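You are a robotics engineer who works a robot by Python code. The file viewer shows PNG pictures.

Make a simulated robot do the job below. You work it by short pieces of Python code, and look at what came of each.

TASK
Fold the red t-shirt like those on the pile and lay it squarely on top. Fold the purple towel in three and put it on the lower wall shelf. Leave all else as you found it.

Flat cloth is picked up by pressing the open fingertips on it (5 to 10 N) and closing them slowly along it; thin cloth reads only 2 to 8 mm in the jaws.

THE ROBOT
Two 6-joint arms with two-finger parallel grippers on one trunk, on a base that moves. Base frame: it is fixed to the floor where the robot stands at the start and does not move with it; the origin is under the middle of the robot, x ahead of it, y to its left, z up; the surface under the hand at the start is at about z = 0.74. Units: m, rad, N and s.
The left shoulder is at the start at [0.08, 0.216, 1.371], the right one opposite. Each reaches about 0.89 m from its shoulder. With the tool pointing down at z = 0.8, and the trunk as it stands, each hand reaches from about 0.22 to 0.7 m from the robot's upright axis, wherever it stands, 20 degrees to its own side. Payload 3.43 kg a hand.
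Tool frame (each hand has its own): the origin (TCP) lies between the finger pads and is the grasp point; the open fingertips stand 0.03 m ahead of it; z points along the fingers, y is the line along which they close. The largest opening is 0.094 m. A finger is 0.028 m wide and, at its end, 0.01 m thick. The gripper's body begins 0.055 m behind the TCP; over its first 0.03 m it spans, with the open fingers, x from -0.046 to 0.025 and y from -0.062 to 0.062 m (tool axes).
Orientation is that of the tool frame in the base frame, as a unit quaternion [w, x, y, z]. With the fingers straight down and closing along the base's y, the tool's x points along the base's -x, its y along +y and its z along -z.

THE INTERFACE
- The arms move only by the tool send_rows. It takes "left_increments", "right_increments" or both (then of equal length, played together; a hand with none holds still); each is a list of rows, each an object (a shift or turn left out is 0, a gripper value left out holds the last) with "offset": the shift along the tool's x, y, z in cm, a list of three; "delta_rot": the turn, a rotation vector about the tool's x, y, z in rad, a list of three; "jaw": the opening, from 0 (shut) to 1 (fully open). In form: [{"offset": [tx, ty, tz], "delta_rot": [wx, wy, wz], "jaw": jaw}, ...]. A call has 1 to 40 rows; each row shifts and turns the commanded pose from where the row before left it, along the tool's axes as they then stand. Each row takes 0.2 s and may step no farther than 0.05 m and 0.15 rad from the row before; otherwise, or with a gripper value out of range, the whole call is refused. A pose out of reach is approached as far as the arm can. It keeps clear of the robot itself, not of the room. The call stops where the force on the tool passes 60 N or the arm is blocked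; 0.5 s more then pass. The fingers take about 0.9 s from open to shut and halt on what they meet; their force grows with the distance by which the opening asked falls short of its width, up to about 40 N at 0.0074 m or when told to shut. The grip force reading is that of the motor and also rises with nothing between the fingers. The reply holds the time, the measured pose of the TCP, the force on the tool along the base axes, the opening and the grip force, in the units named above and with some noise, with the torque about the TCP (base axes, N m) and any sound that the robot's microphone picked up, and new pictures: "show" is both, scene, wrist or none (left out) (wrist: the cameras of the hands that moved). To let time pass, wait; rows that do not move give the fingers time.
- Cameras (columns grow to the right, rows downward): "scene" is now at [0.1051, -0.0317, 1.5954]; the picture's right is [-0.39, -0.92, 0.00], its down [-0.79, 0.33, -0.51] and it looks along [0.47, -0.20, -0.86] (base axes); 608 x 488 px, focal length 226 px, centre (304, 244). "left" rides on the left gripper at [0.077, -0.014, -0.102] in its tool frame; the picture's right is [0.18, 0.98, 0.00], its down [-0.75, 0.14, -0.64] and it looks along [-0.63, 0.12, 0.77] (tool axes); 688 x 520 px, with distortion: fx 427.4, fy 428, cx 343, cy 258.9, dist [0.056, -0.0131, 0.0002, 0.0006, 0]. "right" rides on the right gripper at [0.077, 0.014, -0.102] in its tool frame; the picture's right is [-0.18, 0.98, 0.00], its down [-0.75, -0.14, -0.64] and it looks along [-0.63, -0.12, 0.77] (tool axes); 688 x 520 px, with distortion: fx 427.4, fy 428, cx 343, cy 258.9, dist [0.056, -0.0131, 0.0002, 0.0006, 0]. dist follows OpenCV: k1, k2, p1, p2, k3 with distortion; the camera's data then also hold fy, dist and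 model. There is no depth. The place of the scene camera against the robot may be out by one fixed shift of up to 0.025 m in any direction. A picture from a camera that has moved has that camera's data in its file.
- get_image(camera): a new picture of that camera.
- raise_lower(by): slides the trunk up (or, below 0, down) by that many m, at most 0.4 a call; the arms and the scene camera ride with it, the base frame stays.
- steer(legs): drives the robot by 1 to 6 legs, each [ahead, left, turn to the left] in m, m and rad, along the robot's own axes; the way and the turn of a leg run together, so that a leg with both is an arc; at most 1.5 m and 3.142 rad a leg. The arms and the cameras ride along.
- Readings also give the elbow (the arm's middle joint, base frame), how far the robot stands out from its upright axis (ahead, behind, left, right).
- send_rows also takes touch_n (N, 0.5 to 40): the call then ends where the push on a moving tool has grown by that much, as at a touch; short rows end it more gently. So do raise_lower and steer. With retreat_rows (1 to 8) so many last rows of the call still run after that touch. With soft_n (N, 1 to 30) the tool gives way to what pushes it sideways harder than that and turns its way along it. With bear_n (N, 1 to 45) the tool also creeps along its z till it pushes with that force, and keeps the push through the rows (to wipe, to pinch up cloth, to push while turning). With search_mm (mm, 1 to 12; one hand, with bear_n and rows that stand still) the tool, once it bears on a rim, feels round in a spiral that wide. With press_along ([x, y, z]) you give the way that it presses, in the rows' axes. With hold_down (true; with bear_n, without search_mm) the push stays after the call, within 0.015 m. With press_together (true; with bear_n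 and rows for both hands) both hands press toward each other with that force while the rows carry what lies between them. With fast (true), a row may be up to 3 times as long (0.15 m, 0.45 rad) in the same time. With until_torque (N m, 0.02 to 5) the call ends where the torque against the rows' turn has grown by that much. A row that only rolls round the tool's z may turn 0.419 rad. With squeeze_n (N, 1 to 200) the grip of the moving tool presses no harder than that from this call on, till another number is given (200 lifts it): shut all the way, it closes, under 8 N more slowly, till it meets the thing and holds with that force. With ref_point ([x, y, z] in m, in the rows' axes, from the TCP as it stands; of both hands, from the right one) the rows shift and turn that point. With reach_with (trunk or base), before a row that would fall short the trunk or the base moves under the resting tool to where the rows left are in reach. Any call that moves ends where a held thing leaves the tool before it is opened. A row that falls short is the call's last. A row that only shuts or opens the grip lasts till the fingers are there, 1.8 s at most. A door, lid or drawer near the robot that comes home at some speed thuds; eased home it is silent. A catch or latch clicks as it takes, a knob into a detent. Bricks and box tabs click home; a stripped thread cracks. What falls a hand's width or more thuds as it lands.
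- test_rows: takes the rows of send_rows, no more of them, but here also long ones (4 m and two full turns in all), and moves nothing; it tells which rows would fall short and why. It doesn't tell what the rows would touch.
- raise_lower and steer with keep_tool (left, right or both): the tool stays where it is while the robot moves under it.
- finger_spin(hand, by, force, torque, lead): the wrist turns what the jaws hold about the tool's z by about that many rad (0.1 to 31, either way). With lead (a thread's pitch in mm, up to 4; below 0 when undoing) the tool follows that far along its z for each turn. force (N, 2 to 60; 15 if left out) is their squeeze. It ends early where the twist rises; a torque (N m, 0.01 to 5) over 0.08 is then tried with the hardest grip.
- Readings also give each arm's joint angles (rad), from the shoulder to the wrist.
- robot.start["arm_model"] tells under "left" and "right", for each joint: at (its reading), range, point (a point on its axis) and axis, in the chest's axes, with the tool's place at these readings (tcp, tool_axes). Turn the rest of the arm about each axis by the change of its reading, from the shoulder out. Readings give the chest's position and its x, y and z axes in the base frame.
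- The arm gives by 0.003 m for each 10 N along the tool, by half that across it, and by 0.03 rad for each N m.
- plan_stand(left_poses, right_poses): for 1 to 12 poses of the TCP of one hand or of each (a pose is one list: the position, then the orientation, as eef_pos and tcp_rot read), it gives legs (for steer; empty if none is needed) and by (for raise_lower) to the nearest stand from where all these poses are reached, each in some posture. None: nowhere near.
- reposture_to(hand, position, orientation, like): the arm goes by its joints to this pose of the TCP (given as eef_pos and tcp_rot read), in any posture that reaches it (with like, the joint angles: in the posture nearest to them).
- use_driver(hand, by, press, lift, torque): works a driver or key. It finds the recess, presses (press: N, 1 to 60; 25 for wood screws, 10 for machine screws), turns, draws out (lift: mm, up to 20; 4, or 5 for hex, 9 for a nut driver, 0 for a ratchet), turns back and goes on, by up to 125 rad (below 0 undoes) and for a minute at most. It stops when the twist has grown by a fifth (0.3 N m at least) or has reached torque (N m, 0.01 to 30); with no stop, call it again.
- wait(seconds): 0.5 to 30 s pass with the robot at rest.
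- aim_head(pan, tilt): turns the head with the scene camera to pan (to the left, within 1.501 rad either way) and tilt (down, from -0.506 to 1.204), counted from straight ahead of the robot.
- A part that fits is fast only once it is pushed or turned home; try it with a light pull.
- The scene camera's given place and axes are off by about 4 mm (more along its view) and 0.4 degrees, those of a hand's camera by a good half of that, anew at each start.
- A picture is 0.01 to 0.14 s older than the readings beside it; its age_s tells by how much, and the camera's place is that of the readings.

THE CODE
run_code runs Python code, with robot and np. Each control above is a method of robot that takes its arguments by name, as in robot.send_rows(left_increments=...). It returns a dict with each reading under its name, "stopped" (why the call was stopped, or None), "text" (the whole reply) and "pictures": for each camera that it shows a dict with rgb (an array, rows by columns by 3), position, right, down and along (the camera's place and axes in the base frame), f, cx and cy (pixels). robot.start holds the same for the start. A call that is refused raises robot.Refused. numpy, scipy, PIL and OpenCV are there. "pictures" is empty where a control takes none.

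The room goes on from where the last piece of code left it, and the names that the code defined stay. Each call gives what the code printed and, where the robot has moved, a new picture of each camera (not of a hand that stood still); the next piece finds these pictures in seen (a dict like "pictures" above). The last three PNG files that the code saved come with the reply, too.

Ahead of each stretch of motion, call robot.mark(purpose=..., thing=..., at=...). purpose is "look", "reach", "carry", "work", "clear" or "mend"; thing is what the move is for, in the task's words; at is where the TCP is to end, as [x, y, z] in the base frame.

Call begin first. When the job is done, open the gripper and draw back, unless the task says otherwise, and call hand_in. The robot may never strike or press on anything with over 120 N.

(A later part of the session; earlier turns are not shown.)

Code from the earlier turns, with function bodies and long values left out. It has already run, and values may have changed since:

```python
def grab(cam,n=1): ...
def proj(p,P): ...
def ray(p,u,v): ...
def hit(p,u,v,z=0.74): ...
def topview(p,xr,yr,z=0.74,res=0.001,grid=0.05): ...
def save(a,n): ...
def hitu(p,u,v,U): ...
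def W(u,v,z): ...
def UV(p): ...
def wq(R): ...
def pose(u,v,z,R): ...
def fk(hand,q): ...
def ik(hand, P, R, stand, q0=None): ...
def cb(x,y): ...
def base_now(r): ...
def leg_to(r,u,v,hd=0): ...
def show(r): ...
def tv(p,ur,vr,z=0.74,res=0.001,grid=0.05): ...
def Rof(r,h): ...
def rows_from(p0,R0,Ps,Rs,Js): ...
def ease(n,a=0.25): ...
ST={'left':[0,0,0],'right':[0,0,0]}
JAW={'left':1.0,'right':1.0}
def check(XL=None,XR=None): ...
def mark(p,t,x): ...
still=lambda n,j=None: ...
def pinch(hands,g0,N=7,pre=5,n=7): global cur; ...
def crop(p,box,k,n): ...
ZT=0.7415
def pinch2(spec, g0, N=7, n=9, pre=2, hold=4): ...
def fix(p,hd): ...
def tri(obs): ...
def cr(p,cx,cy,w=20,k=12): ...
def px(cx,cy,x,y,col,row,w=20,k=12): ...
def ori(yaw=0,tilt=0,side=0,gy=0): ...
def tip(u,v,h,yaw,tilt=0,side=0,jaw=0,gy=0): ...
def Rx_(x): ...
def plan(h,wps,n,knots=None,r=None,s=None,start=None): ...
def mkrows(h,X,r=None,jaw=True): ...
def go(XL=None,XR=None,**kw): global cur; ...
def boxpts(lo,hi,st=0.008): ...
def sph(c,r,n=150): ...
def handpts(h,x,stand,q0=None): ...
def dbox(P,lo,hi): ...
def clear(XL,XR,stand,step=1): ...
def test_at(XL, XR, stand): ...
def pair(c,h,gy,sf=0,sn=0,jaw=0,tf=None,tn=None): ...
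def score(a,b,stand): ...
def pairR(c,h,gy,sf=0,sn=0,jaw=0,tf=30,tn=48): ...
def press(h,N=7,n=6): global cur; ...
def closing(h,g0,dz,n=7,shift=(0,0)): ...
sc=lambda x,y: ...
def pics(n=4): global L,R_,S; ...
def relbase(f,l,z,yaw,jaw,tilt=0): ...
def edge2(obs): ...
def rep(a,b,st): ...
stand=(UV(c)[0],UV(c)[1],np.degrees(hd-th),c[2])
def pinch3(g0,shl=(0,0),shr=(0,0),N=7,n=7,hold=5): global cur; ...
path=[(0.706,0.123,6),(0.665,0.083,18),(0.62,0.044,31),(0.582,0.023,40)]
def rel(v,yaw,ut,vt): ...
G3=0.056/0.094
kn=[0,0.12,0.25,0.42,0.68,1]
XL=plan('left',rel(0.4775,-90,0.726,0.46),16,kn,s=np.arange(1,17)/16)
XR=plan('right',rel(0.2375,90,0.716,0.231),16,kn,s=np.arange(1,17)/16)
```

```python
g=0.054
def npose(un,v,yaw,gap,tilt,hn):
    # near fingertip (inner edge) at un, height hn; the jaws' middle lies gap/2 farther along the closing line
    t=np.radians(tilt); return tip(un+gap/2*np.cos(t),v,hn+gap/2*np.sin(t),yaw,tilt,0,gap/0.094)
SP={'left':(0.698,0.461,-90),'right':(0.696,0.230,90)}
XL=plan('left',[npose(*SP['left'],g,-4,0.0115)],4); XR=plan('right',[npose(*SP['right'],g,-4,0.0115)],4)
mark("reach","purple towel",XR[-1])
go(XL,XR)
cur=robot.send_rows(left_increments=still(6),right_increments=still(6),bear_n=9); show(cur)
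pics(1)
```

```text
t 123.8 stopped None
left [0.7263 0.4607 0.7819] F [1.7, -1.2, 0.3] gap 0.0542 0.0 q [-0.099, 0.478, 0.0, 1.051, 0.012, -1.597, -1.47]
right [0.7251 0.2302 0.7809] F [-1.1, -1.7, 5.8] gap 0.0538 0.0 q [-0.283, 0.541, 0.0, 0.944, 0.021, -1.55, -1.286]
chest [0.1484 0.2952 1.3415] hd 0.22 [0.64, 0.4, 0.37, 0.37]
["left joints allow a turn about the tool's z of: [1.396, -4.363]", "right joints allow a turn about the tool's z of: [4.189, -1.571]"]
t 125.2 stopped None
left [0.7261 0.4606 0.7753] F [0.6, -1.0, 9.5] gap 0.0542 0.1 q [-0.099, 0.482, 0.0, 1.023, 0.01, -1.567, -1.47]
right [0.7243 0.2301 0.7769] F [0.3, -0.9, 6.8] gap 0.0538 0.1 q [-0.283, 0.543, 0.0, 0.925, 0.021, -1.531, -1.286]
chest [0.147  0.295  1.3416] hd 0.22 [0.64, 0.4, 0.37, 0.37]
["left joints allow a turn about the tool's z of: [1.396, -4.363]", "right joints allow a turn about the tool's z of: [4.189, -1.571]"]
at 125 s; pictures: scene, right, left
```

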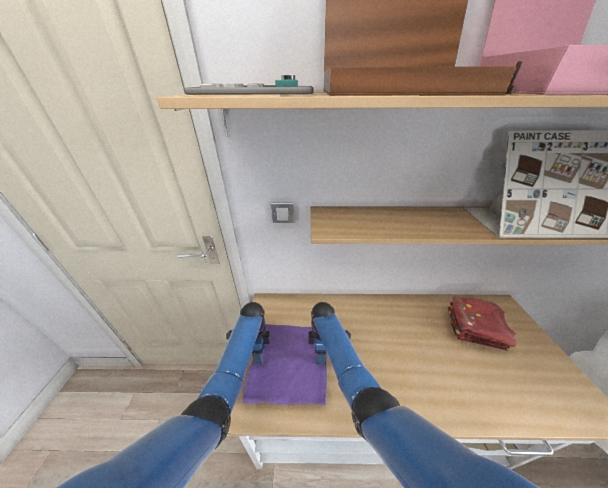

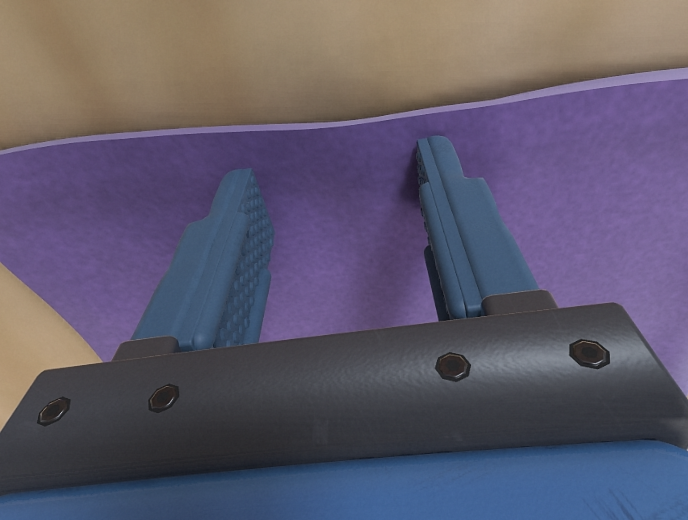

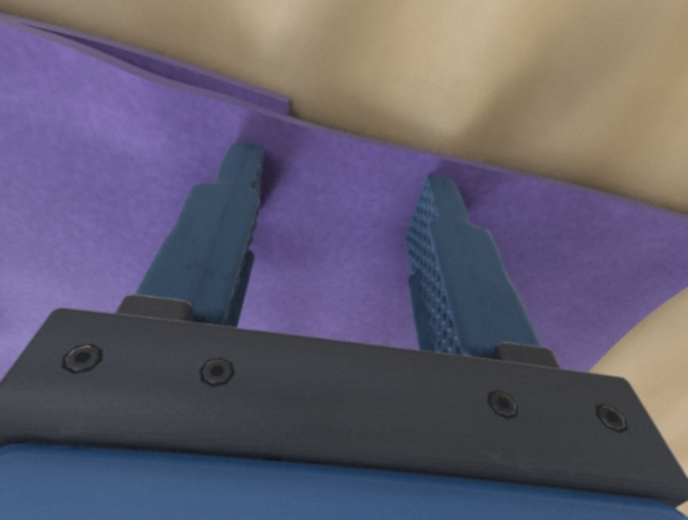

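```python
kw={}
for h,dz in (('left',0.0),('right',0.0013)):
    un,v,yaw=SP[h]; seq=[npose(un,v,yaw,g,-4,0.0)]+[npose(un,v,yaw,g,-4,-dz)]
    for k,gap in enumerate(np.linspace(g,0.016,8)[1:]): seq.append(npose(un,v,yaw,gap,-4-3*(k+1)/7,-dz))
    x=npose(un,v,yaw,0.008,-7,-dz); x[6]=0.016/0.094; seq.append(x)
    rows=rows_from(W(*seq[0][:3]),Rx_(seq[0]),[W(*x[:3]) for x in seq[1:]],[Rx_(x) for x in seq[1:]],[x[6] for x in seq[1:]])
    del rows[0]['jaw']
    kw[h+'_increments']=rows+[{'jaw':0.0},{'offset':[0,0,0]}]
mark("work","purple towel",[0.702,0.23,0.775])
cur=robot.send_rows(**kw); JAW.update(left=0.0,right=0.0); ST['left'][1]=-7; ST['right'][1]=-7; show(cur)
pics(2); save(tv(S,(0.45,1.05),(0.0,0.65),0.745),'a.png')
```

```text
t 128.6 stopped None
left [0.7051 0.4605 0.7768] F [1.6, -1.6, 9.7] gap 0.0077 22.7 q [-0.099, 0.449, 0.0, 1.079, 0.021, -1.648, -1.471]
right [0.7022 0.2306 0.7763] F [2.3, -2.2, 5.6] gap 0.0085 40.0 q [-0.291, 0.499, 0.0, 0.993, 0.033, -1.604, -1.279]
chest [0.147  0.2948 1.3415] hd 0.21 [0.63, 0.4, 0.37, 0.37]
["left joints allow a turn about the tool's z of: [1.396, -4.363]", "right joints allow a turn about the tool's z of: [4.189, -1.571]"]
at 129 s; pictures: scene, right, left, a.png
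```

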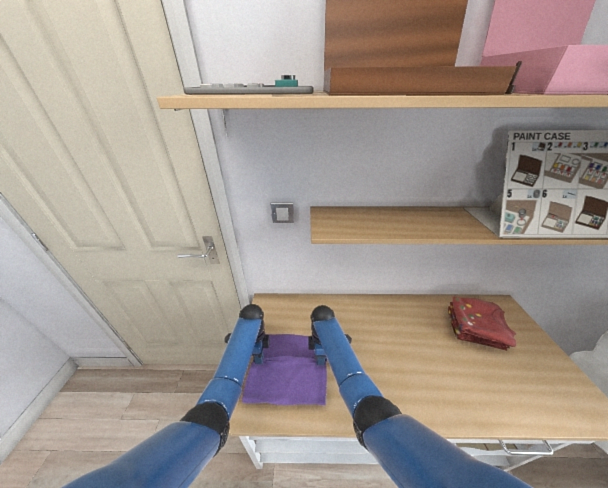

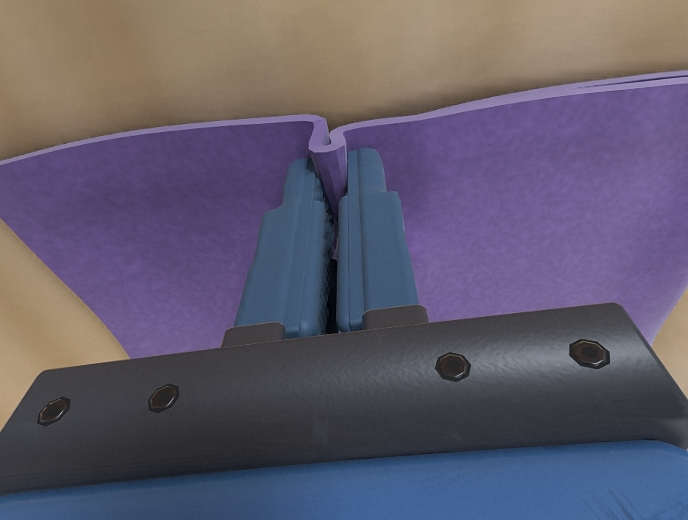

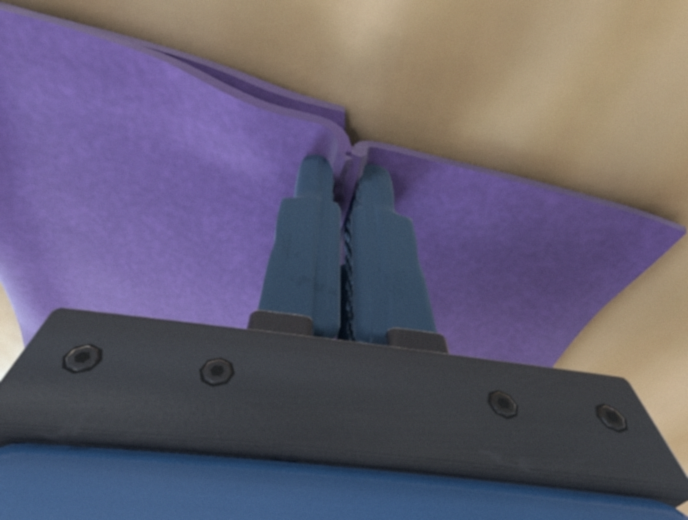

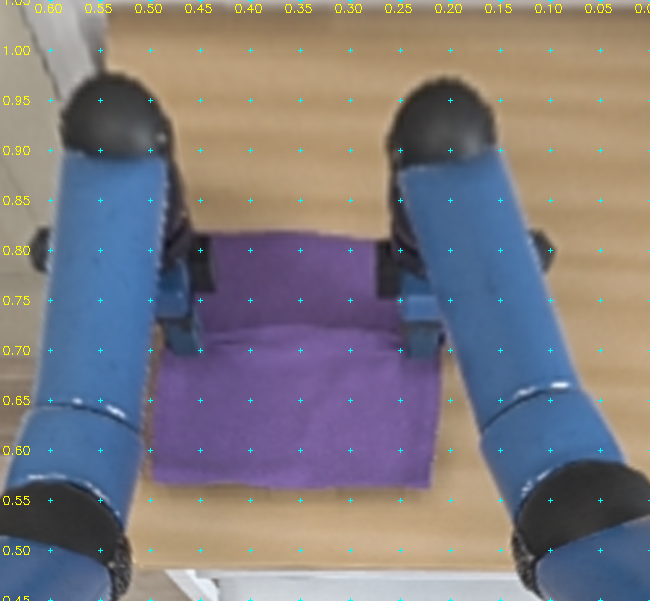

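```python
path=[(0.686,0.048,-4),(0.648,0.096,2),(0.585,0.131,11)]
XL=plan('left',[tip(u,0.4605,h,-90,t) for u,h,t in path],11)
XR=plan('right',[tip(u-0.002,0.2306,h,90,t) for u,h,t in path],11)
check(XL,XR)
mark("work","purple towel",XR[-1])
go(XL,XR)
pics(2); crop(S,(190,290,400,450),5,'a.png')
```

```text
left_increments 11 max step 2.12 0.043
right_increments 11 max step 2.12 0.043
every row is in reach
t 131.3 stopped None
left [0.5787 0.4598 0.8976] F [-0.6, -2.4, 0.9] gap 0.0072 20.2 q [-0.168, -0.04, 0.0, 2.117, -0.035, -1.895, -1.421]
right [0.5787 0.2307 0.902 ] F [0.2, 0.0, 2.9] gap 0.0081 39.3 q [-0.45, 0.04, 0.0, 2.04, -0.093, -1.913, -1.154]
chest [0.1484 0.2952 1.3415] hd 0.22 [0.47, 0.4, 0.37, 0.37]
["left joints allow a turn about the tool's z of: [1.571, -4.363]", "right joints allow a turn about the tool's z of: [4.014, -1.745]"]
at 132 s; pictures: scene, right, left, a.png
```

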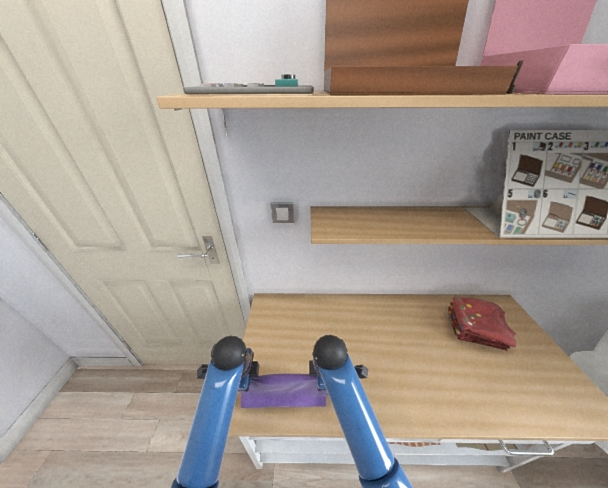

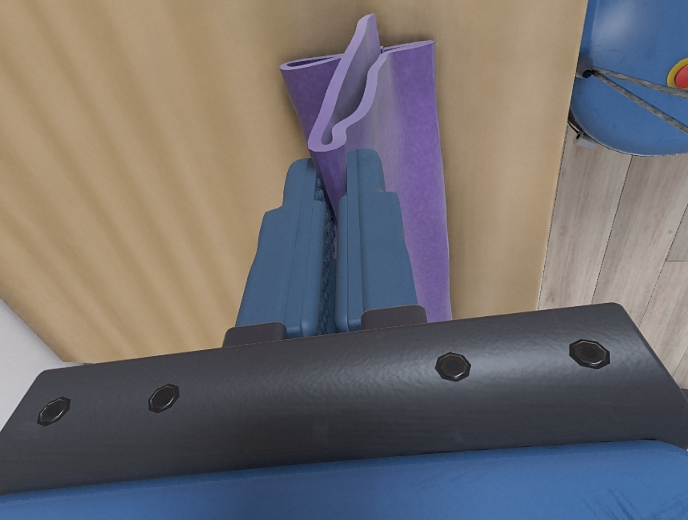

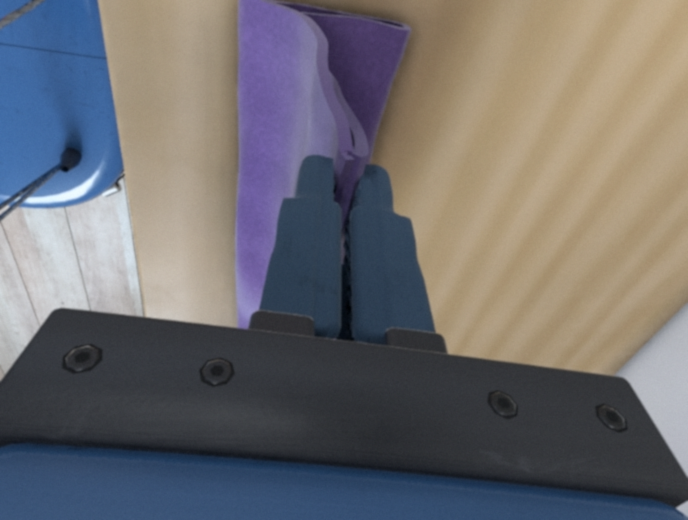

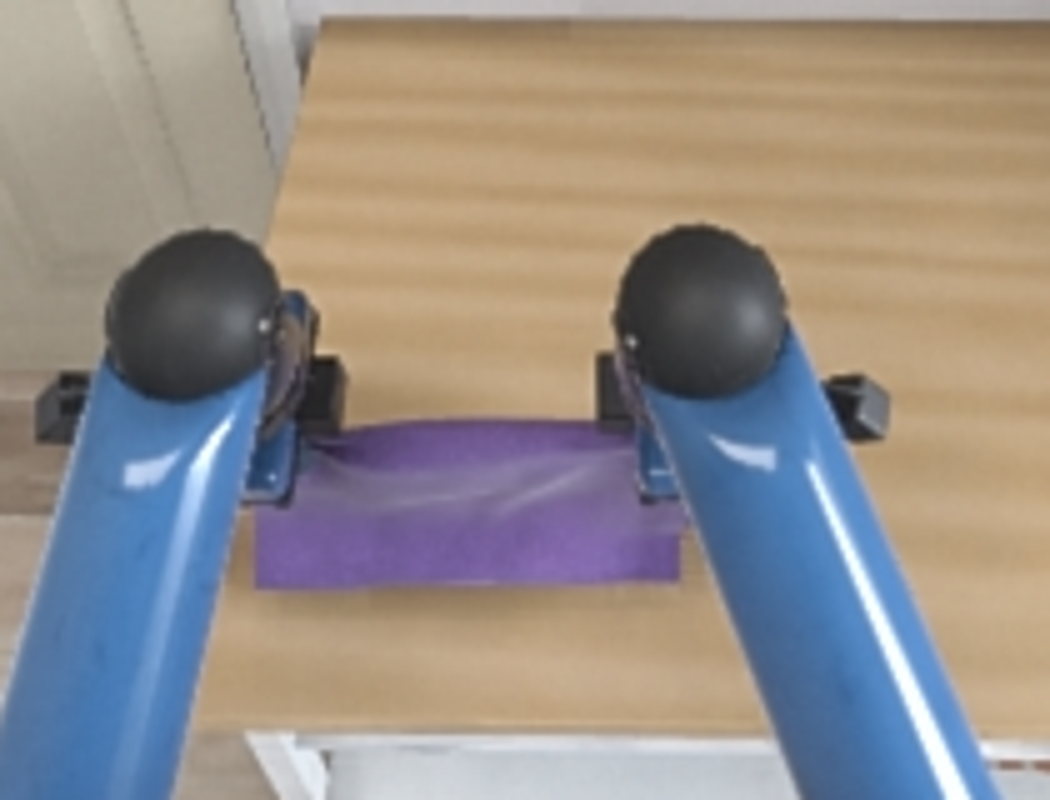

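```python
pics(5)
crop(R_,(260,0,460,180),6,'a.png'); crop(L,(225,0,425,180),6,'b.png')
print('R loop',UV(hit(R_,280,66,0.748)).round(3),'hinge',UV(hit(R_,435,42,0.748)).round(3),'L loop',UV(hit(L,411,28,0.748)).round(3),'hinge',UV(hit(L,240,5,0.748)).round(3))
for z in (0.76,0.77,0.78,0.79): print(z,UV(hit(R_,373,14,z)).round(3))
```

```text
R loop [0.644 0.22  0.748] hinge [0.556 0.22  0.748] L loop [0.641 0.489 0.748] hinge [0.551 0.486 0.748]
0.76 [0.585 0.2   0.76 ]
0.77 [0.583 0.198 0.77 ]
0.78 [0.581 0.196 0.78 ]
0.79 [0.58  0.194 0.79 ]
at 132 s; pictures: a.png, b.png
```

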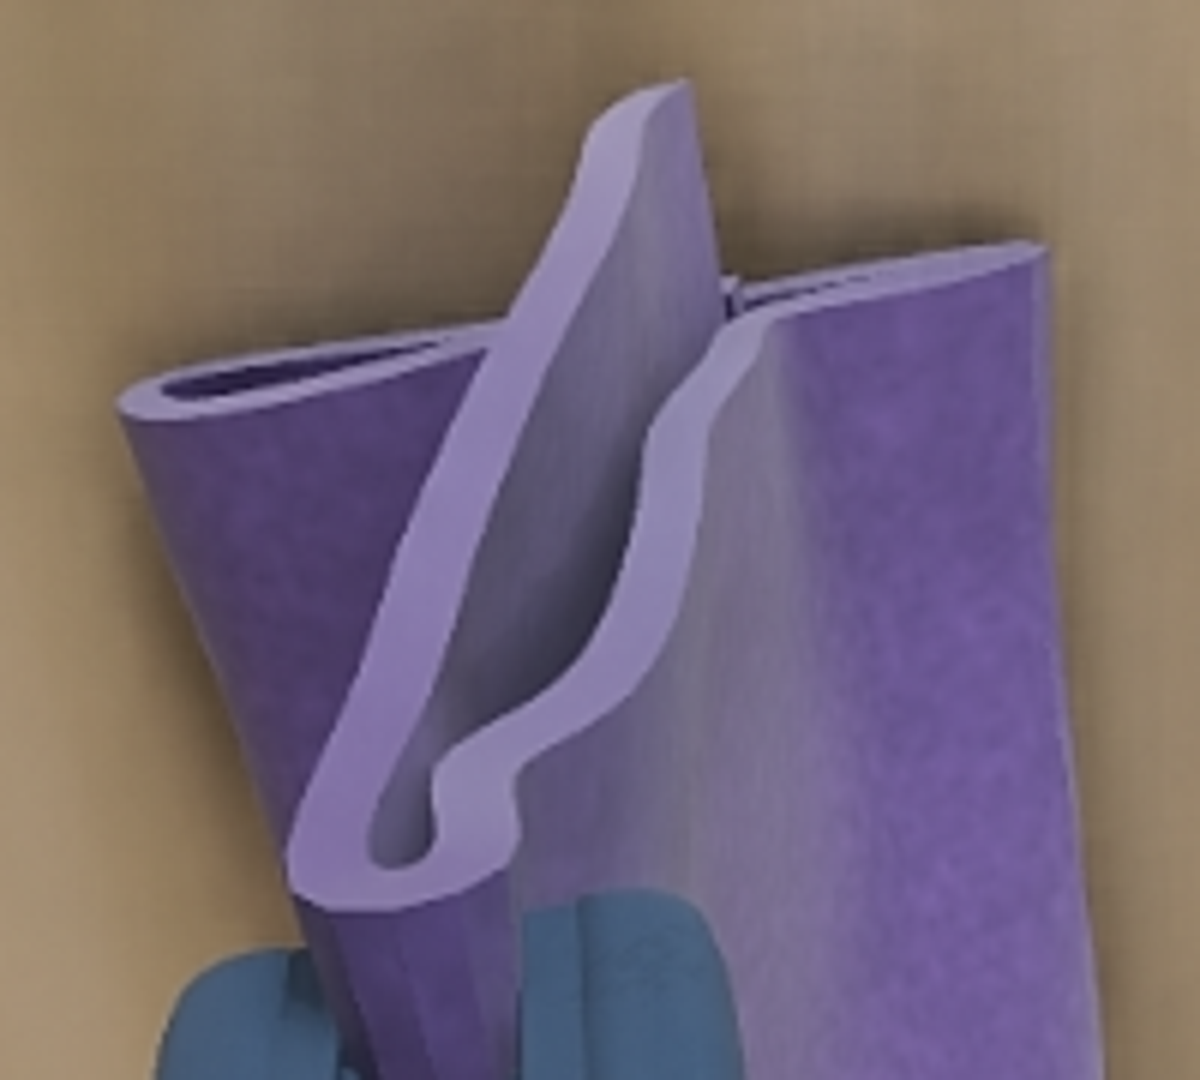

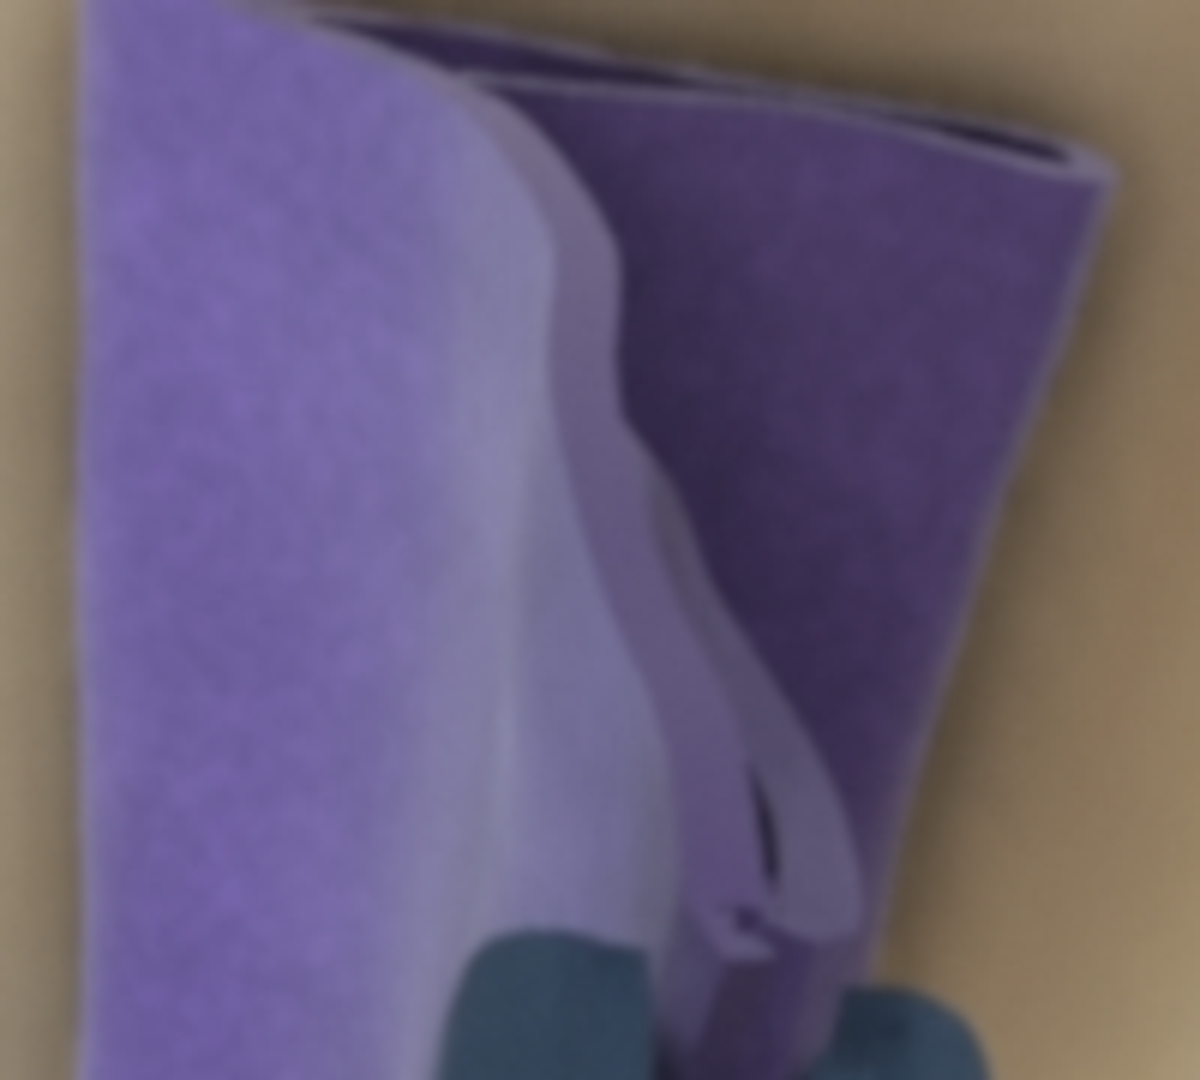

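```python
path=[(0.605,0.18,17),(0.66,0.245,25),(0.712,0.305,31)]
XL=plan('left',[tip(u,0.4605,h+0.002,-90,t) for u,h,t in path],12)
XR=plan('right',[tip(u-0.002,0.2306,h,90,t) for u,h,t in path],12)
check(XL,XR); clear(XL,XR,stand,4)
t=robot.test_rows(left_increments=mkrows('left',XL),right_increments=mkrows('right',XR))['text']
if 'every row' in t:
    mark("mend","purple towel",XR[-1])
    go(XL,XR)
    pics(2); crop(S,(190,250,400,450),5,'a.png')
```

```text
left_increments 12 max step 2.25 0.039
right_increments 12 max step 2.18 0.041
every row is in reach
0 hh 0.137 shelf 0.313 0.255 table 0.206 0.210 err 0.000 0.000 [-0.16 -0.04  2.14 -0.03 -1.89 -1.43] [-0.45  0.04  2.06 -0.1  -1.91 -1.15]
4 hh 0.138 shelf 0.262 0.216 table 0.262 0.254 err 0.000 0.000 [-0.16  0.06  2.25 -0.06 -1.96 -1.45] [-0.45  0.13  2.16 -0.17 -1.96 -1.21]
8 hh 0.138 shelf 0.206 0.145 table 0.241 0.244 err 0.000 0.000 [-0.15  0.24  2.23 -0.07 -1.98 -1.47] [-0.41  0.29  2.14 -0.21 -1.97 -1.28]
11 hh 0.138 shelf 0.183 0.110 table 0.240 0.245 err 0.000 0.000 [-0.14  0.33  2.2  -0.08 -1.99 -1.49] [-0.4   0.38  2.11 -0.22 -1.97 -1.31]
t 134.6 stopped None
left [0.6955 0.4598 1.075 ] F [-2.2, -3.2, -0.7] gap 0.0072 20.5 q [-0.145, 0.332, 0.0, 2.201, -0.08, -1.99, -1.482]
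right [0.695  0.23   1.0719] F [-0.9, 5.0, 0.0] gap 0.0055 27.9 q [-0.389, 0.379, 0.0, 2.11, -0.211, -1.976, -1.316]
chest [0.1485 0.2953 1.3415] hd 0.22 [0.58, 0.4, 0.37, 0.37]
["left joints allow a turn about the tool's z of: [1.396, -4.363]", "right joints allow a turn about the tool's z of: [4.189, -1.571]"]
at 137 s; pictures: scene, right, left, a.png
```

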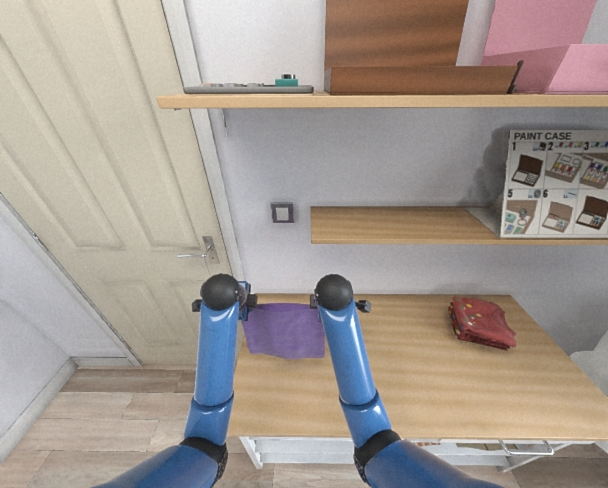

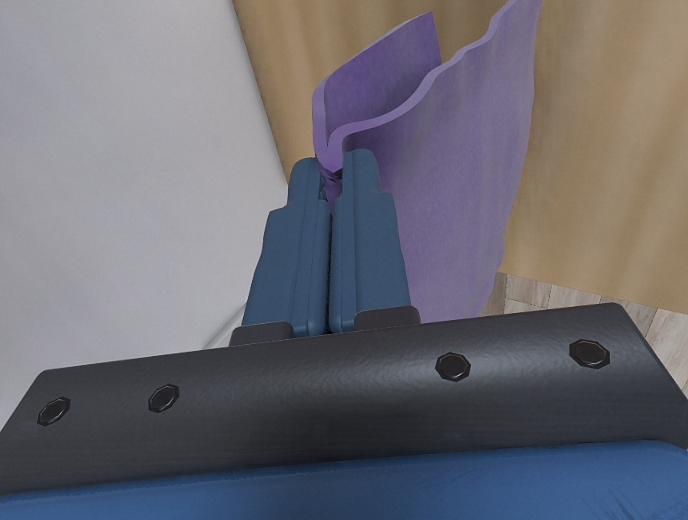

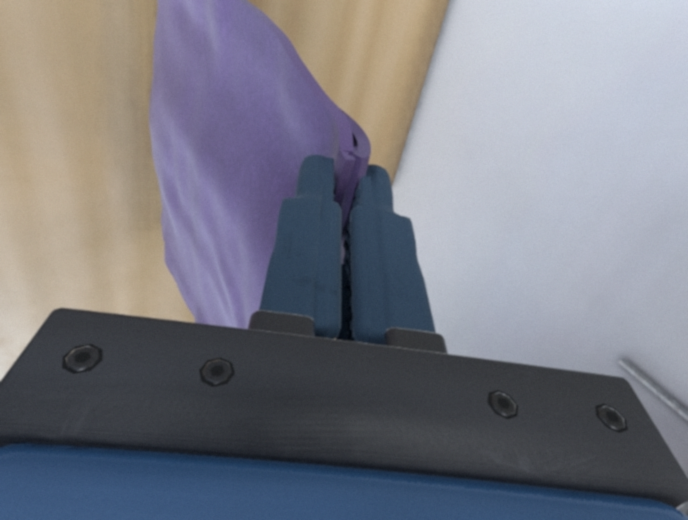

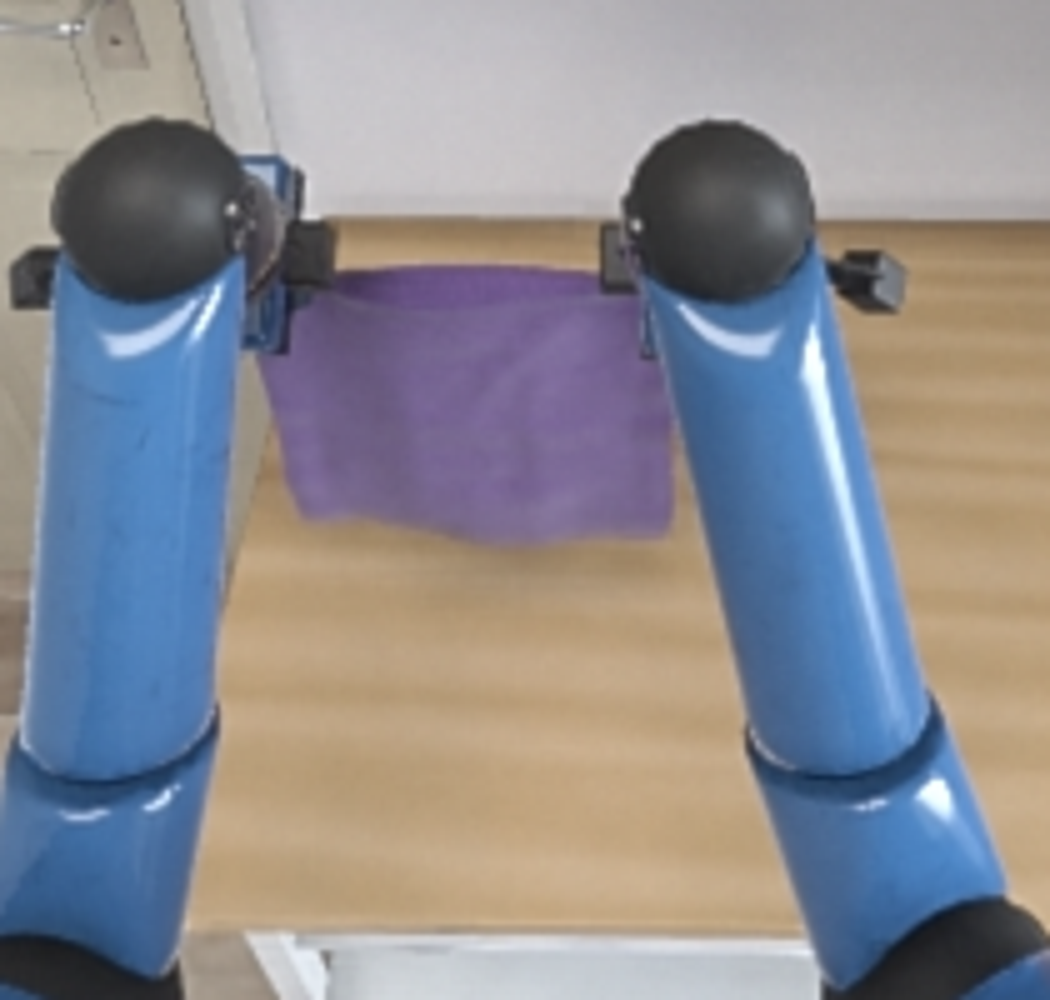

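```python
sc=lambda x,y:(190+x/5-.5,250+y/5-.5)
for z in (0.745,0.76,0.78,0.80,0.82):
    print(z,[UV(hit(S,*sc(*a),z))[:2].round(3) for a in [(303,518),(510,545),(670,537)]],'R',[UV(hit(R_,*a,z))[:2].round(3) for a in [(541,2),(533,100),(503,240)]],'L',[UV(hit(L,*a,z))[:2].round(3) for a in [(158,2),(151,110),(165,260)]])
print([UV(hitu(R_,432,12,U)).round(3) for U in (0.72,0.73,0.74)])
```

```text
0.745 [array([0.735, 0.501]), array([0.714, 0.339]), array([0.721, 0.216])] R [array([0.71 , 0.247]), array([0.708, 0.324]), array([0.724, 0.488])] L [array([0.725, 0.443]), array([0.711, 0.356]), array([0.709, 0.175])]
0.76 [array([0.727, 0.498]), array([0.707, 0.338]), array([0.713, 0.217])] R [array([0.707, 0.244]), array([0.705, 0.317]), array([0.721, 0.476])] L [array([0.721, 0.447]), array([0.708, 0.363]), array([0.706, 0.188])]
0.78 [array([0.716, 0.493]), array([0.696, 0.337]), array([0.703, 0.219])] R [array([0.703, 0.239]), array([0.701, 0.309]), array([0.716, 0.459])] L [array([0.717, 0.451]), array([0.704, 0.372]), array([0.702, 0.206])]
0.8 [array([0.705, 0.488]), array([0.686, 0.335]), array([0.692, 0.22 ])] R [array([0.699, 0.235]), array([0.697, 0.301]), array([0.711, 0.443])] L [array([0.712, 0.456]), array([0.7  , 0.381]), array([0.698, 0.224])]
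0.82 [array([0.694, 0.483]), array([0.675, 0.334]), array([0.681, 0.222])] R [array([0.696, 0.23 ]), array([0.694, 0.292]), array([0.707, 0.426])] L [array([0.707, 0.46 ]), array([0.696, 0.389]), array([0.694, 0.241])]
[array([0.72 , 0.203, 0.936]), array([0.73 , 0.209, 0.912]), array([0.74 , 0.214, 0.888])]
at 137 s; pictures: none, as the robot has not moved
```

```python
path=[(0.682,0.272,28),(0.625,0.212,23),(0.575,0.162,18),(0.563,0.142,15),(0.574,0.122,11),(0.602,0.099,3),(0.645,0.065,-8),(0.676,0.04,-16),(0.691,0.027,-21)]
XL=plan('left',[tip(u,0.4605,h+0.001,-90,t) for u,h,t in path],27)
XR=plan('right',[tip(u-0.002,0.2306,h,90,t) for u,h,t in path],27)
check(XL,XR)
t=robot.test_rows(left_increments=mkrows('left',XL),right_increments=mkrows('right',XR))['text']
if 'every row' in t:
    mark("work","purple towel",XR[-1])
    go(XL,XR)
    pics(3); save(tv(S,(0.45,1.05),(0.0,0.65),0.75),'a.png')
```

```text
left_increments 27 max step 1.87 0.066
right_increments 27 max step 1.87 0.066
every row is in reach
t 142.8 stopped None
left [0.7017 0.4615 0.7973] F [1.1, -3.0, 0.2] gap 0.0072 20.6 q [-0.094, 0.607, 0.0, 0.843, 0.031, -1.805, -1.475]
right [0.701  0.2319 0.7965] F [-0.7, -1.3, 4.6] gap 0.0053 28.3 q [-0.267, 0.693, 0.0, 0.684, 0.101, -1.721, -1.304]
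chest [0.1487 0.2952 1.3415] hd 0.22 [0.68, 0.4, 0.37, 0.37]
["left joints allow a turn about the tool's z of: [1.396, -4.363]", "right joints allow a turn about the tool's z of: [4.189, -1.571]"]
at 143 s; pictures: scene, right, left, a.png
```

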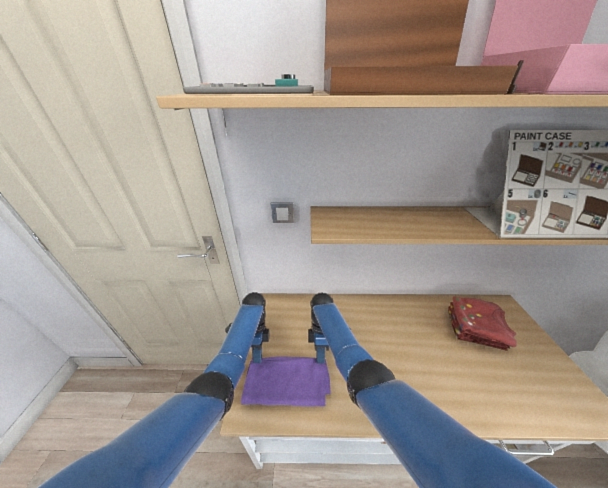

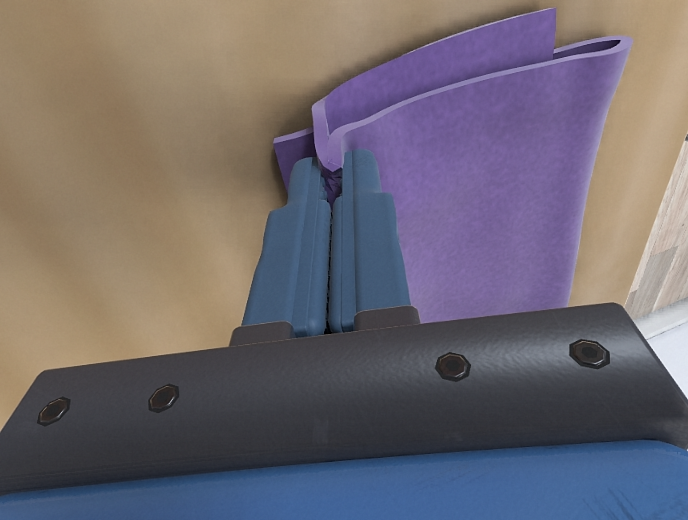

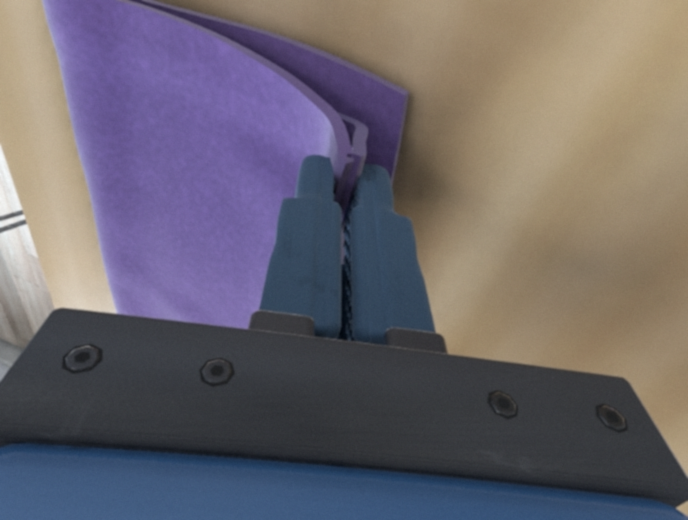

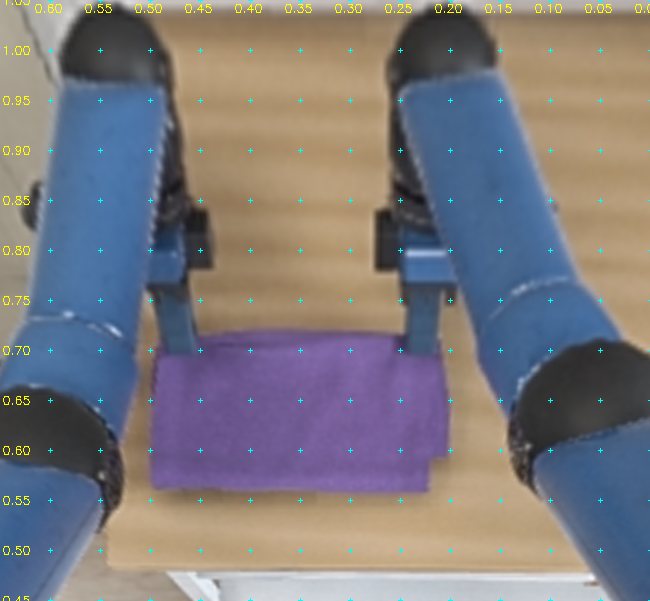

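```python
G4=0.066/0.094; YG=12
def endpose(side,u,v_in,gap,z,tilt=45):
    # inner finger's face at (u,v_in); the jaws' middle lies gap/2 outward along the closing line
    sg=1 if side=='left' else -1; gy=-sg*YG; a=np.radians(gy); c=np.array([u,v_in])+sg*gap/2*np.array([-np.sin(a),np.cos(a)])
    return tip(c[0],c[1],z-ZT,0,tilt,0,gap/0.094,gy)
a=endpose('left',0.641,0.404,0.066,0.79); b=endpose('right',0.641,0.293,0.066,0.79)
kn=[0,0.1,0.2,0.34,0.68,1]; n=22
XL=plan('left',[tip(0.700,0.462,0.028,-90,-20,0,0.3),tip(0.711,0.462,0.040,-90,-18,0,0.33),tip(0.718,0.462,0.07,-84,-9,0,0.45),tip(0.68,0.458,0.09,-42,20,0,0.6,-5),a],n,kn,s=np.arange(1,n+1)/n)
XR=plan('right',[tip(0.699,0.232,0.028,90,-20,0,0.3),tip(0.710,0.232,0.040,90,-18,0,0.33),tip(0.717,0.232,0.07,84,-9,0,0.45),tip(0.68,0.24,0.09,42,20,0,0.6,5),b],n,kn,s=np.arange(1,n+1)/n)
check(XL,XR); clear(XL,XR,stand,7)
def both(u,vc,z,gap=0.02,tilt=45,half=0.0555):
    return endpose('left',u,vc+half,gap,z,tilt),endpose('right',u,vc-half,gap,z,tilt)
seq=[(both(0.641,0.3485,0.757),1.3415),(both(0.70,0.30,0.95),1.3415),(both(0.70,0.30,1.11),1.50),(both(0.70,0.2,1.29,tilt=50),1.50),(both(0.93,0.09,1.28,tilt=47),1.50),(both(0.93,0.09,1.243),1.50),(both(0.93,0.09,1.243,0.066),1.50)]
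for (a_,b_),cz in seq:
    rep(a_,b_,stand[:3]+(cz,)); test_at([a_],[b_],stand[:3]+(cz,))
```

```text
left_increments 22 max step 1.29 0.122
right_increments 22 max step 1.28 0.122
every row is in reach
0 hh 0.138 shelf 0.252 0.178 table 0.087 0.086 err 0.000 0.000 [-0.09  0.63  0.81  0.03 -1.79 -1.48] [-0.27  0.72  0.64  0.1  -1.7  -1.3 ]
7 hh 0.122 shelf 0.220 0.132 table 0.149 0.149 err 0.000 0.000 [-0.1   0.49  1.22  0.01 -1.84 -1.34] [-0.28  0.55  1.12  0.04 -1.79 -1.14]
14 hh 0.071 shelf 0.291 0.225 table 0.151 0.151 err 0.000 0.000 [-0.12  0.07  1.84 -0.01 -1.55 -0.7 ] [-0.39  0.14  1.75 -0.1  -1.55 -0.44]
21 hh 0.066 shelf 0.395 0.362 table 0.060 0.060 err 0.000 0.000 [-0.15 -0.26  1.87  0.06 -0.82 -0.08] [-0.52 -0.17  1.78 -0.29 -0.88  0.41]
[0.62 0.42 0.78] hh 0.021 low 0.392 up 0.613 tab 0.027 err 0.000 0.000 [-0.24 -0.25  1.75 -0.03 -0.72  0.05] [-0.59 -0.13  1.65 -0.38 -0.8   0.55]
every row is in reach
[0.68 0.37 0.97] hh 0.021 low 0.204 up 0.412 tab 0.220 err 0.000 0.000 [-0.34  0.01  2.12 -0.09 -1.35  0.11] [-0.37  0.02  2.11 -0.12 -1.35  0.14]
every row is in reach
[0.68 0.37 1.13] hh 0.021 low 0.129 up 0.263 tab 0.380 err 0.000 0.000 [-0.34  0.01  2.12 -0.09 -1.35  0.11] [-0.37  0.02  2.11 -0.12 -1.35  0.14]
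every row is in reach
[0.68 0.27 1.31] hh 0.024 low 0.202 up 0.137 tab 0.389 err 0.000 0.000 [-0.61  0.4   2.23 -0.31 -1.79  0.19] [-0.06  0.29  2.45  0.12 -1.87 -0.06]
every row is in reach
[0.91 0.16 1.3 ] hh 0.022 low 0.068 up 0.065 tab 0.473 err 0.000 0.000 [-0.54  0.99  1.04 -0.25 -1.25  0.31] [ 0.17  0.76  1.52  0.27 -1.49 -0.28]
every row is in reach
[0.91 0.16 1.26] hh 0.021 low 0.041 up 0.096 tab 0.464 err 0.000 0.000 [-0.54  0.97  0.98 -0.24 -1.2   0.32] [ 0.17  0.72  1.47  0.26 -1.45 -0.3 ]
every row is in reach
[0.92 0.18 1.26] hh 0.066 low 0.038 up 0.096 tab 0.470 err 0.000 0.000 [-0.5   0.95  1.03 -0.22 -1.22  0.28] [ 0.2   0.75  1.43  0.29 -1.44 -0.34]
every row is in reach
at 143 s; pictures: scene
```

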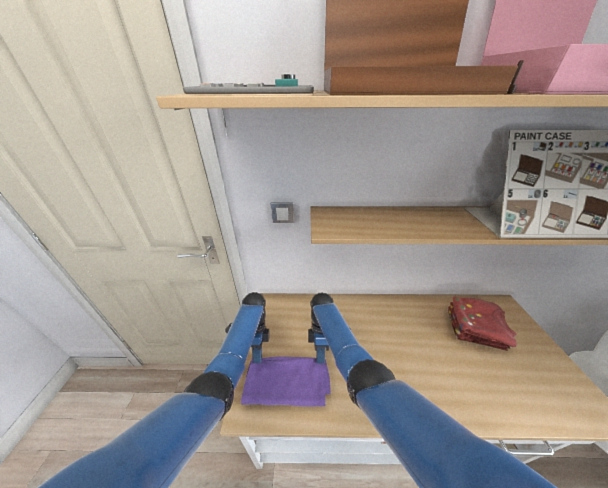

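```python
YG=15
a=endpose('left',0.641,0.404,0.066,0.79); b=endpose('right',0.641,0.293,0.066,0.79)
XL=plan('left',[tip(0.700,0.462,0.028,-90,-20,0,0.3),tip(0.711,0.462,0.040,-90,-18,0,0.33),tip(0.718,0.462,0.07,-84,-9,0,0.45),tip(0.68,0.458,0.09,-42,20,0,0.6,-7),a],n,kn,s=np.arange(1,n+1)/n)
XR=plan('right',[tip(0.699,0.232,0.028,90,-20,0,0.3),tip(0.710,0.232,0.040,90,-18,0,0.33),tip(0.717,0.232,0.07,84,-9,0,0.45),tip(0.68,0.24,0.09,42,20,0,0.6,7),b],n,kn,s=np.arange(1,n+1)/n)
check(XL,XR)
mark("reach","purple towel",XR[-1])
go(XL[:8],XR[:8])
pics(3); L_a,R_a,S_a=L,R_,S
save(np.hstack([tv(L,(0.52,0.78),(0.28,0.55),0.75,0.0005,0.02),tv(R_,(0.52,0.78),(0.15,0.42),0.75,0.0005,0.02)]),'b.png')
save(tv(S,(0.45,0.85),(0.1,0.6),0.752,0.0005,0.02),'a.png')
```

```text
left_increments 22 max step 1.28 0.117
right_increments 22 max step 1.27 0.117
every row is in reach
t 145.0 stopped None
left [0.7234 0.4617 0.8428] F [0.6, -1.4, 1.0] gap 0.0441 0.1 q [-0.098, 0.499, 0.0, 1.204, 0.014, -1.838, -1.347]
right [0.7209 0.231  0.8437] F [-0.4, -2.7, 3.9] gap 0.0443 0.1 q [-0.281, 0.546, 0.0, 1.127, 0.037, -1.799, -1.147]
chest [0.149  0.2952 1.3415] hd 0.22 [0.65, 0.4, 0.37, 0.37]
["left joints allow a turn about the tool's z of: [1.571, -4.363]", "right joints allow a turn about the tool's z of: [4.014, -1.745]"]
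at 145 s; pictures: scene, right, left, b.png, a.png
```

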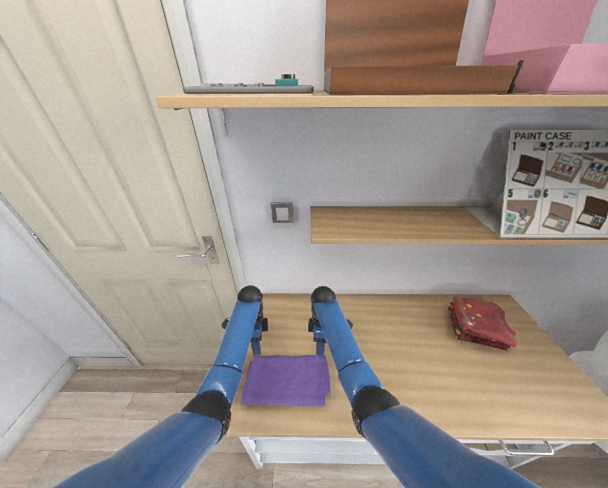

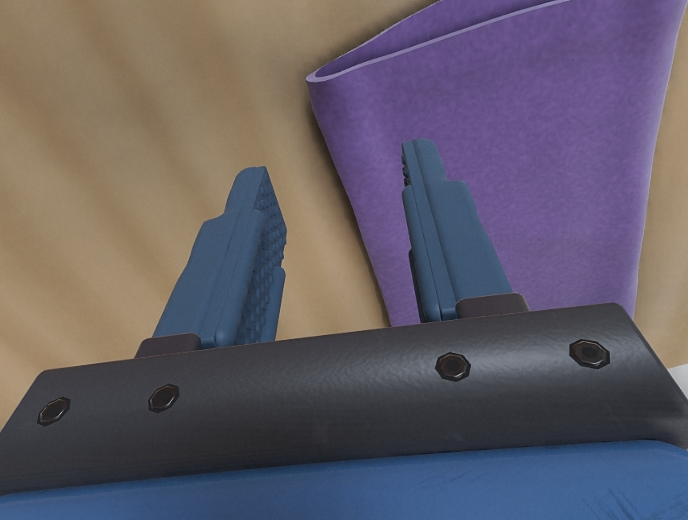

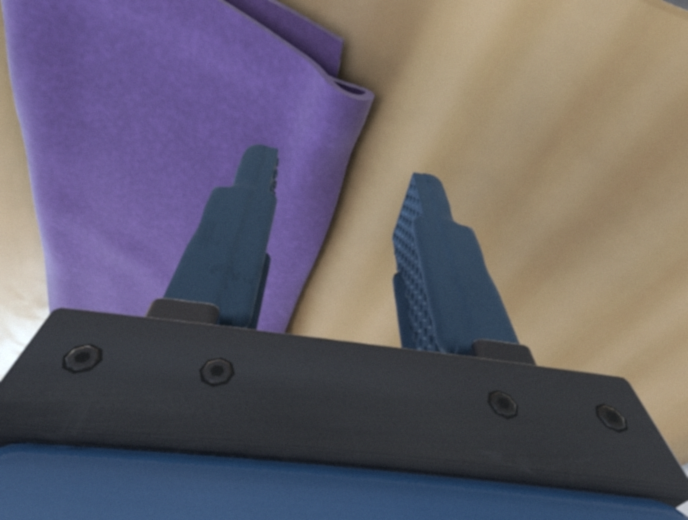

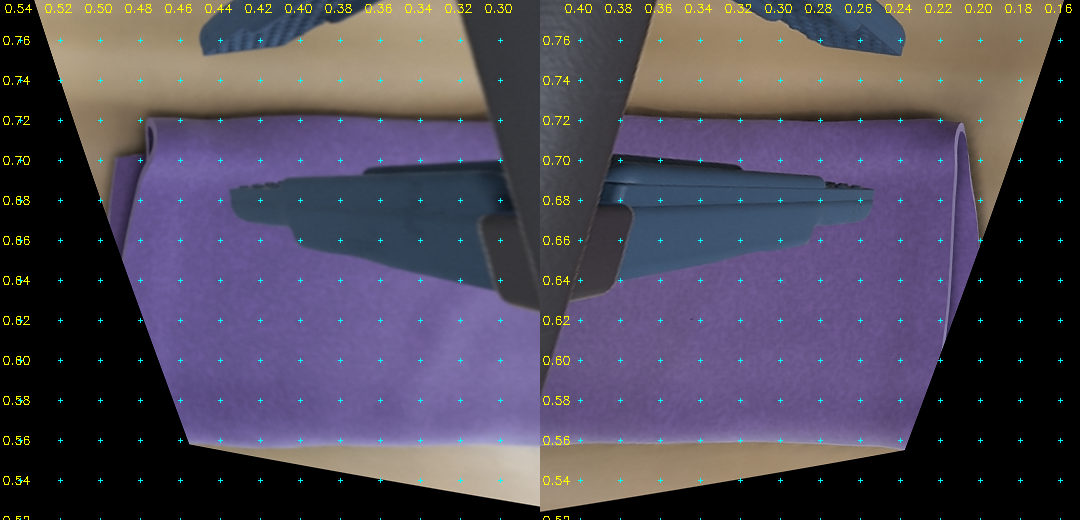

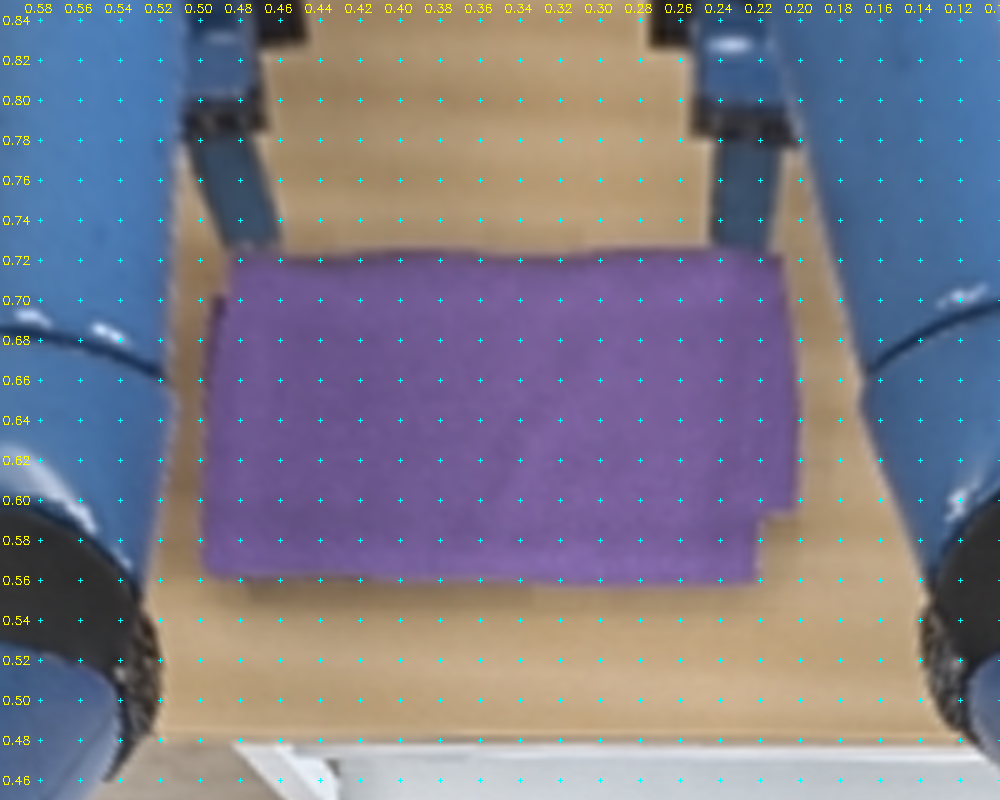

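```python
a2=endpose('left',0.641,0.403,0.066,0.766); b2=endpose('right',0.641,0.294,0.066,0.766)
XL2=np.vstack([XL[8:],np.linspace(a,a2,4)[1:]]); XR2=np.vstack([XR[8:],np.linspace(b,b2,4)[1:]])
mark("reach","purple towel",b2)
go(XL2,XR2,squeeze_n=25)
f0={h:cur[h+'_force'][2] for h in ('left','right')}
press('left',8+max(0,min(f0['left'],3)),7); press('right',8+max(0,min(f0['right'],3)),7)
```

```text
t 148.9 stopped None
left [0.6282 0.441  0.7878] F [-0.3, -1.2, 0.0] gap 0.0651 0.1 q [-0.131, -0.248, 0.0, 1.784, 0.136, -0.759, -0.199]
right [0.6289 0.2564 0.7867] F [1.2, 2.1, 2.1] gap 0.0663 0.0 q [-0.487, -0.162, 0.0, 1.703, -0.229, -0.78, 0.325]
chest [0.1482 0.2952 1.3415] hd 0.22 [0.52, 0.4, 0.37, 0.37]
["left joints allow a turn about the tool's z of: [2.793, -3.142]", "right joints allow a turn about the tool's z of: [2.618, -3.316]"]
t 150.4 stopped None
left [0.6286 0.441  0.7794] F [-0.6, -1.2, 6.9] gap 0.0651 0.1 q [-0.129, -0.243, 0.0, 1.749, 0.141, -0.724, -0.206]
right [0.6281 0.2563 0.787 ] F [1.5, 2.0, 2.3] gap 0.0663 0.1 q [-0.487, -0.162, 0.0, 1.703, -0.229, -0.78, 0.323]
chest [0.1471 0.295  1.3415] hd 0.22 [0.52, 0.4, 0.37, 0.37]
["left joints allow a turn about the tool's z of: [2.793, -3.142]"]
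t 152.0 stopped None
left [0.6285 0.4409 0.7795] F [-0.3, -1.1, 6.7] gap 0.0651 0.1 q [-0.129, -0.243, 0.0, 1.749, 0.141, -0.724, -0.206]
right [0.6279 0.2564 0.7797] F [2.3, 2.4, 8.2] gap 0.0662 0.0 q [-0.489, -0.161, 0.0, 1.676, -0.239, -0.75, 0.337]
chest [0.1467 0.2949 1.3416] hd 0.21 [0.52, 0.4, 0.37, 0.37]
["right joints allow a turn about the tool's z of: [2.618, -3.316]"]
at 152 s; pictures: scene, right, left
```

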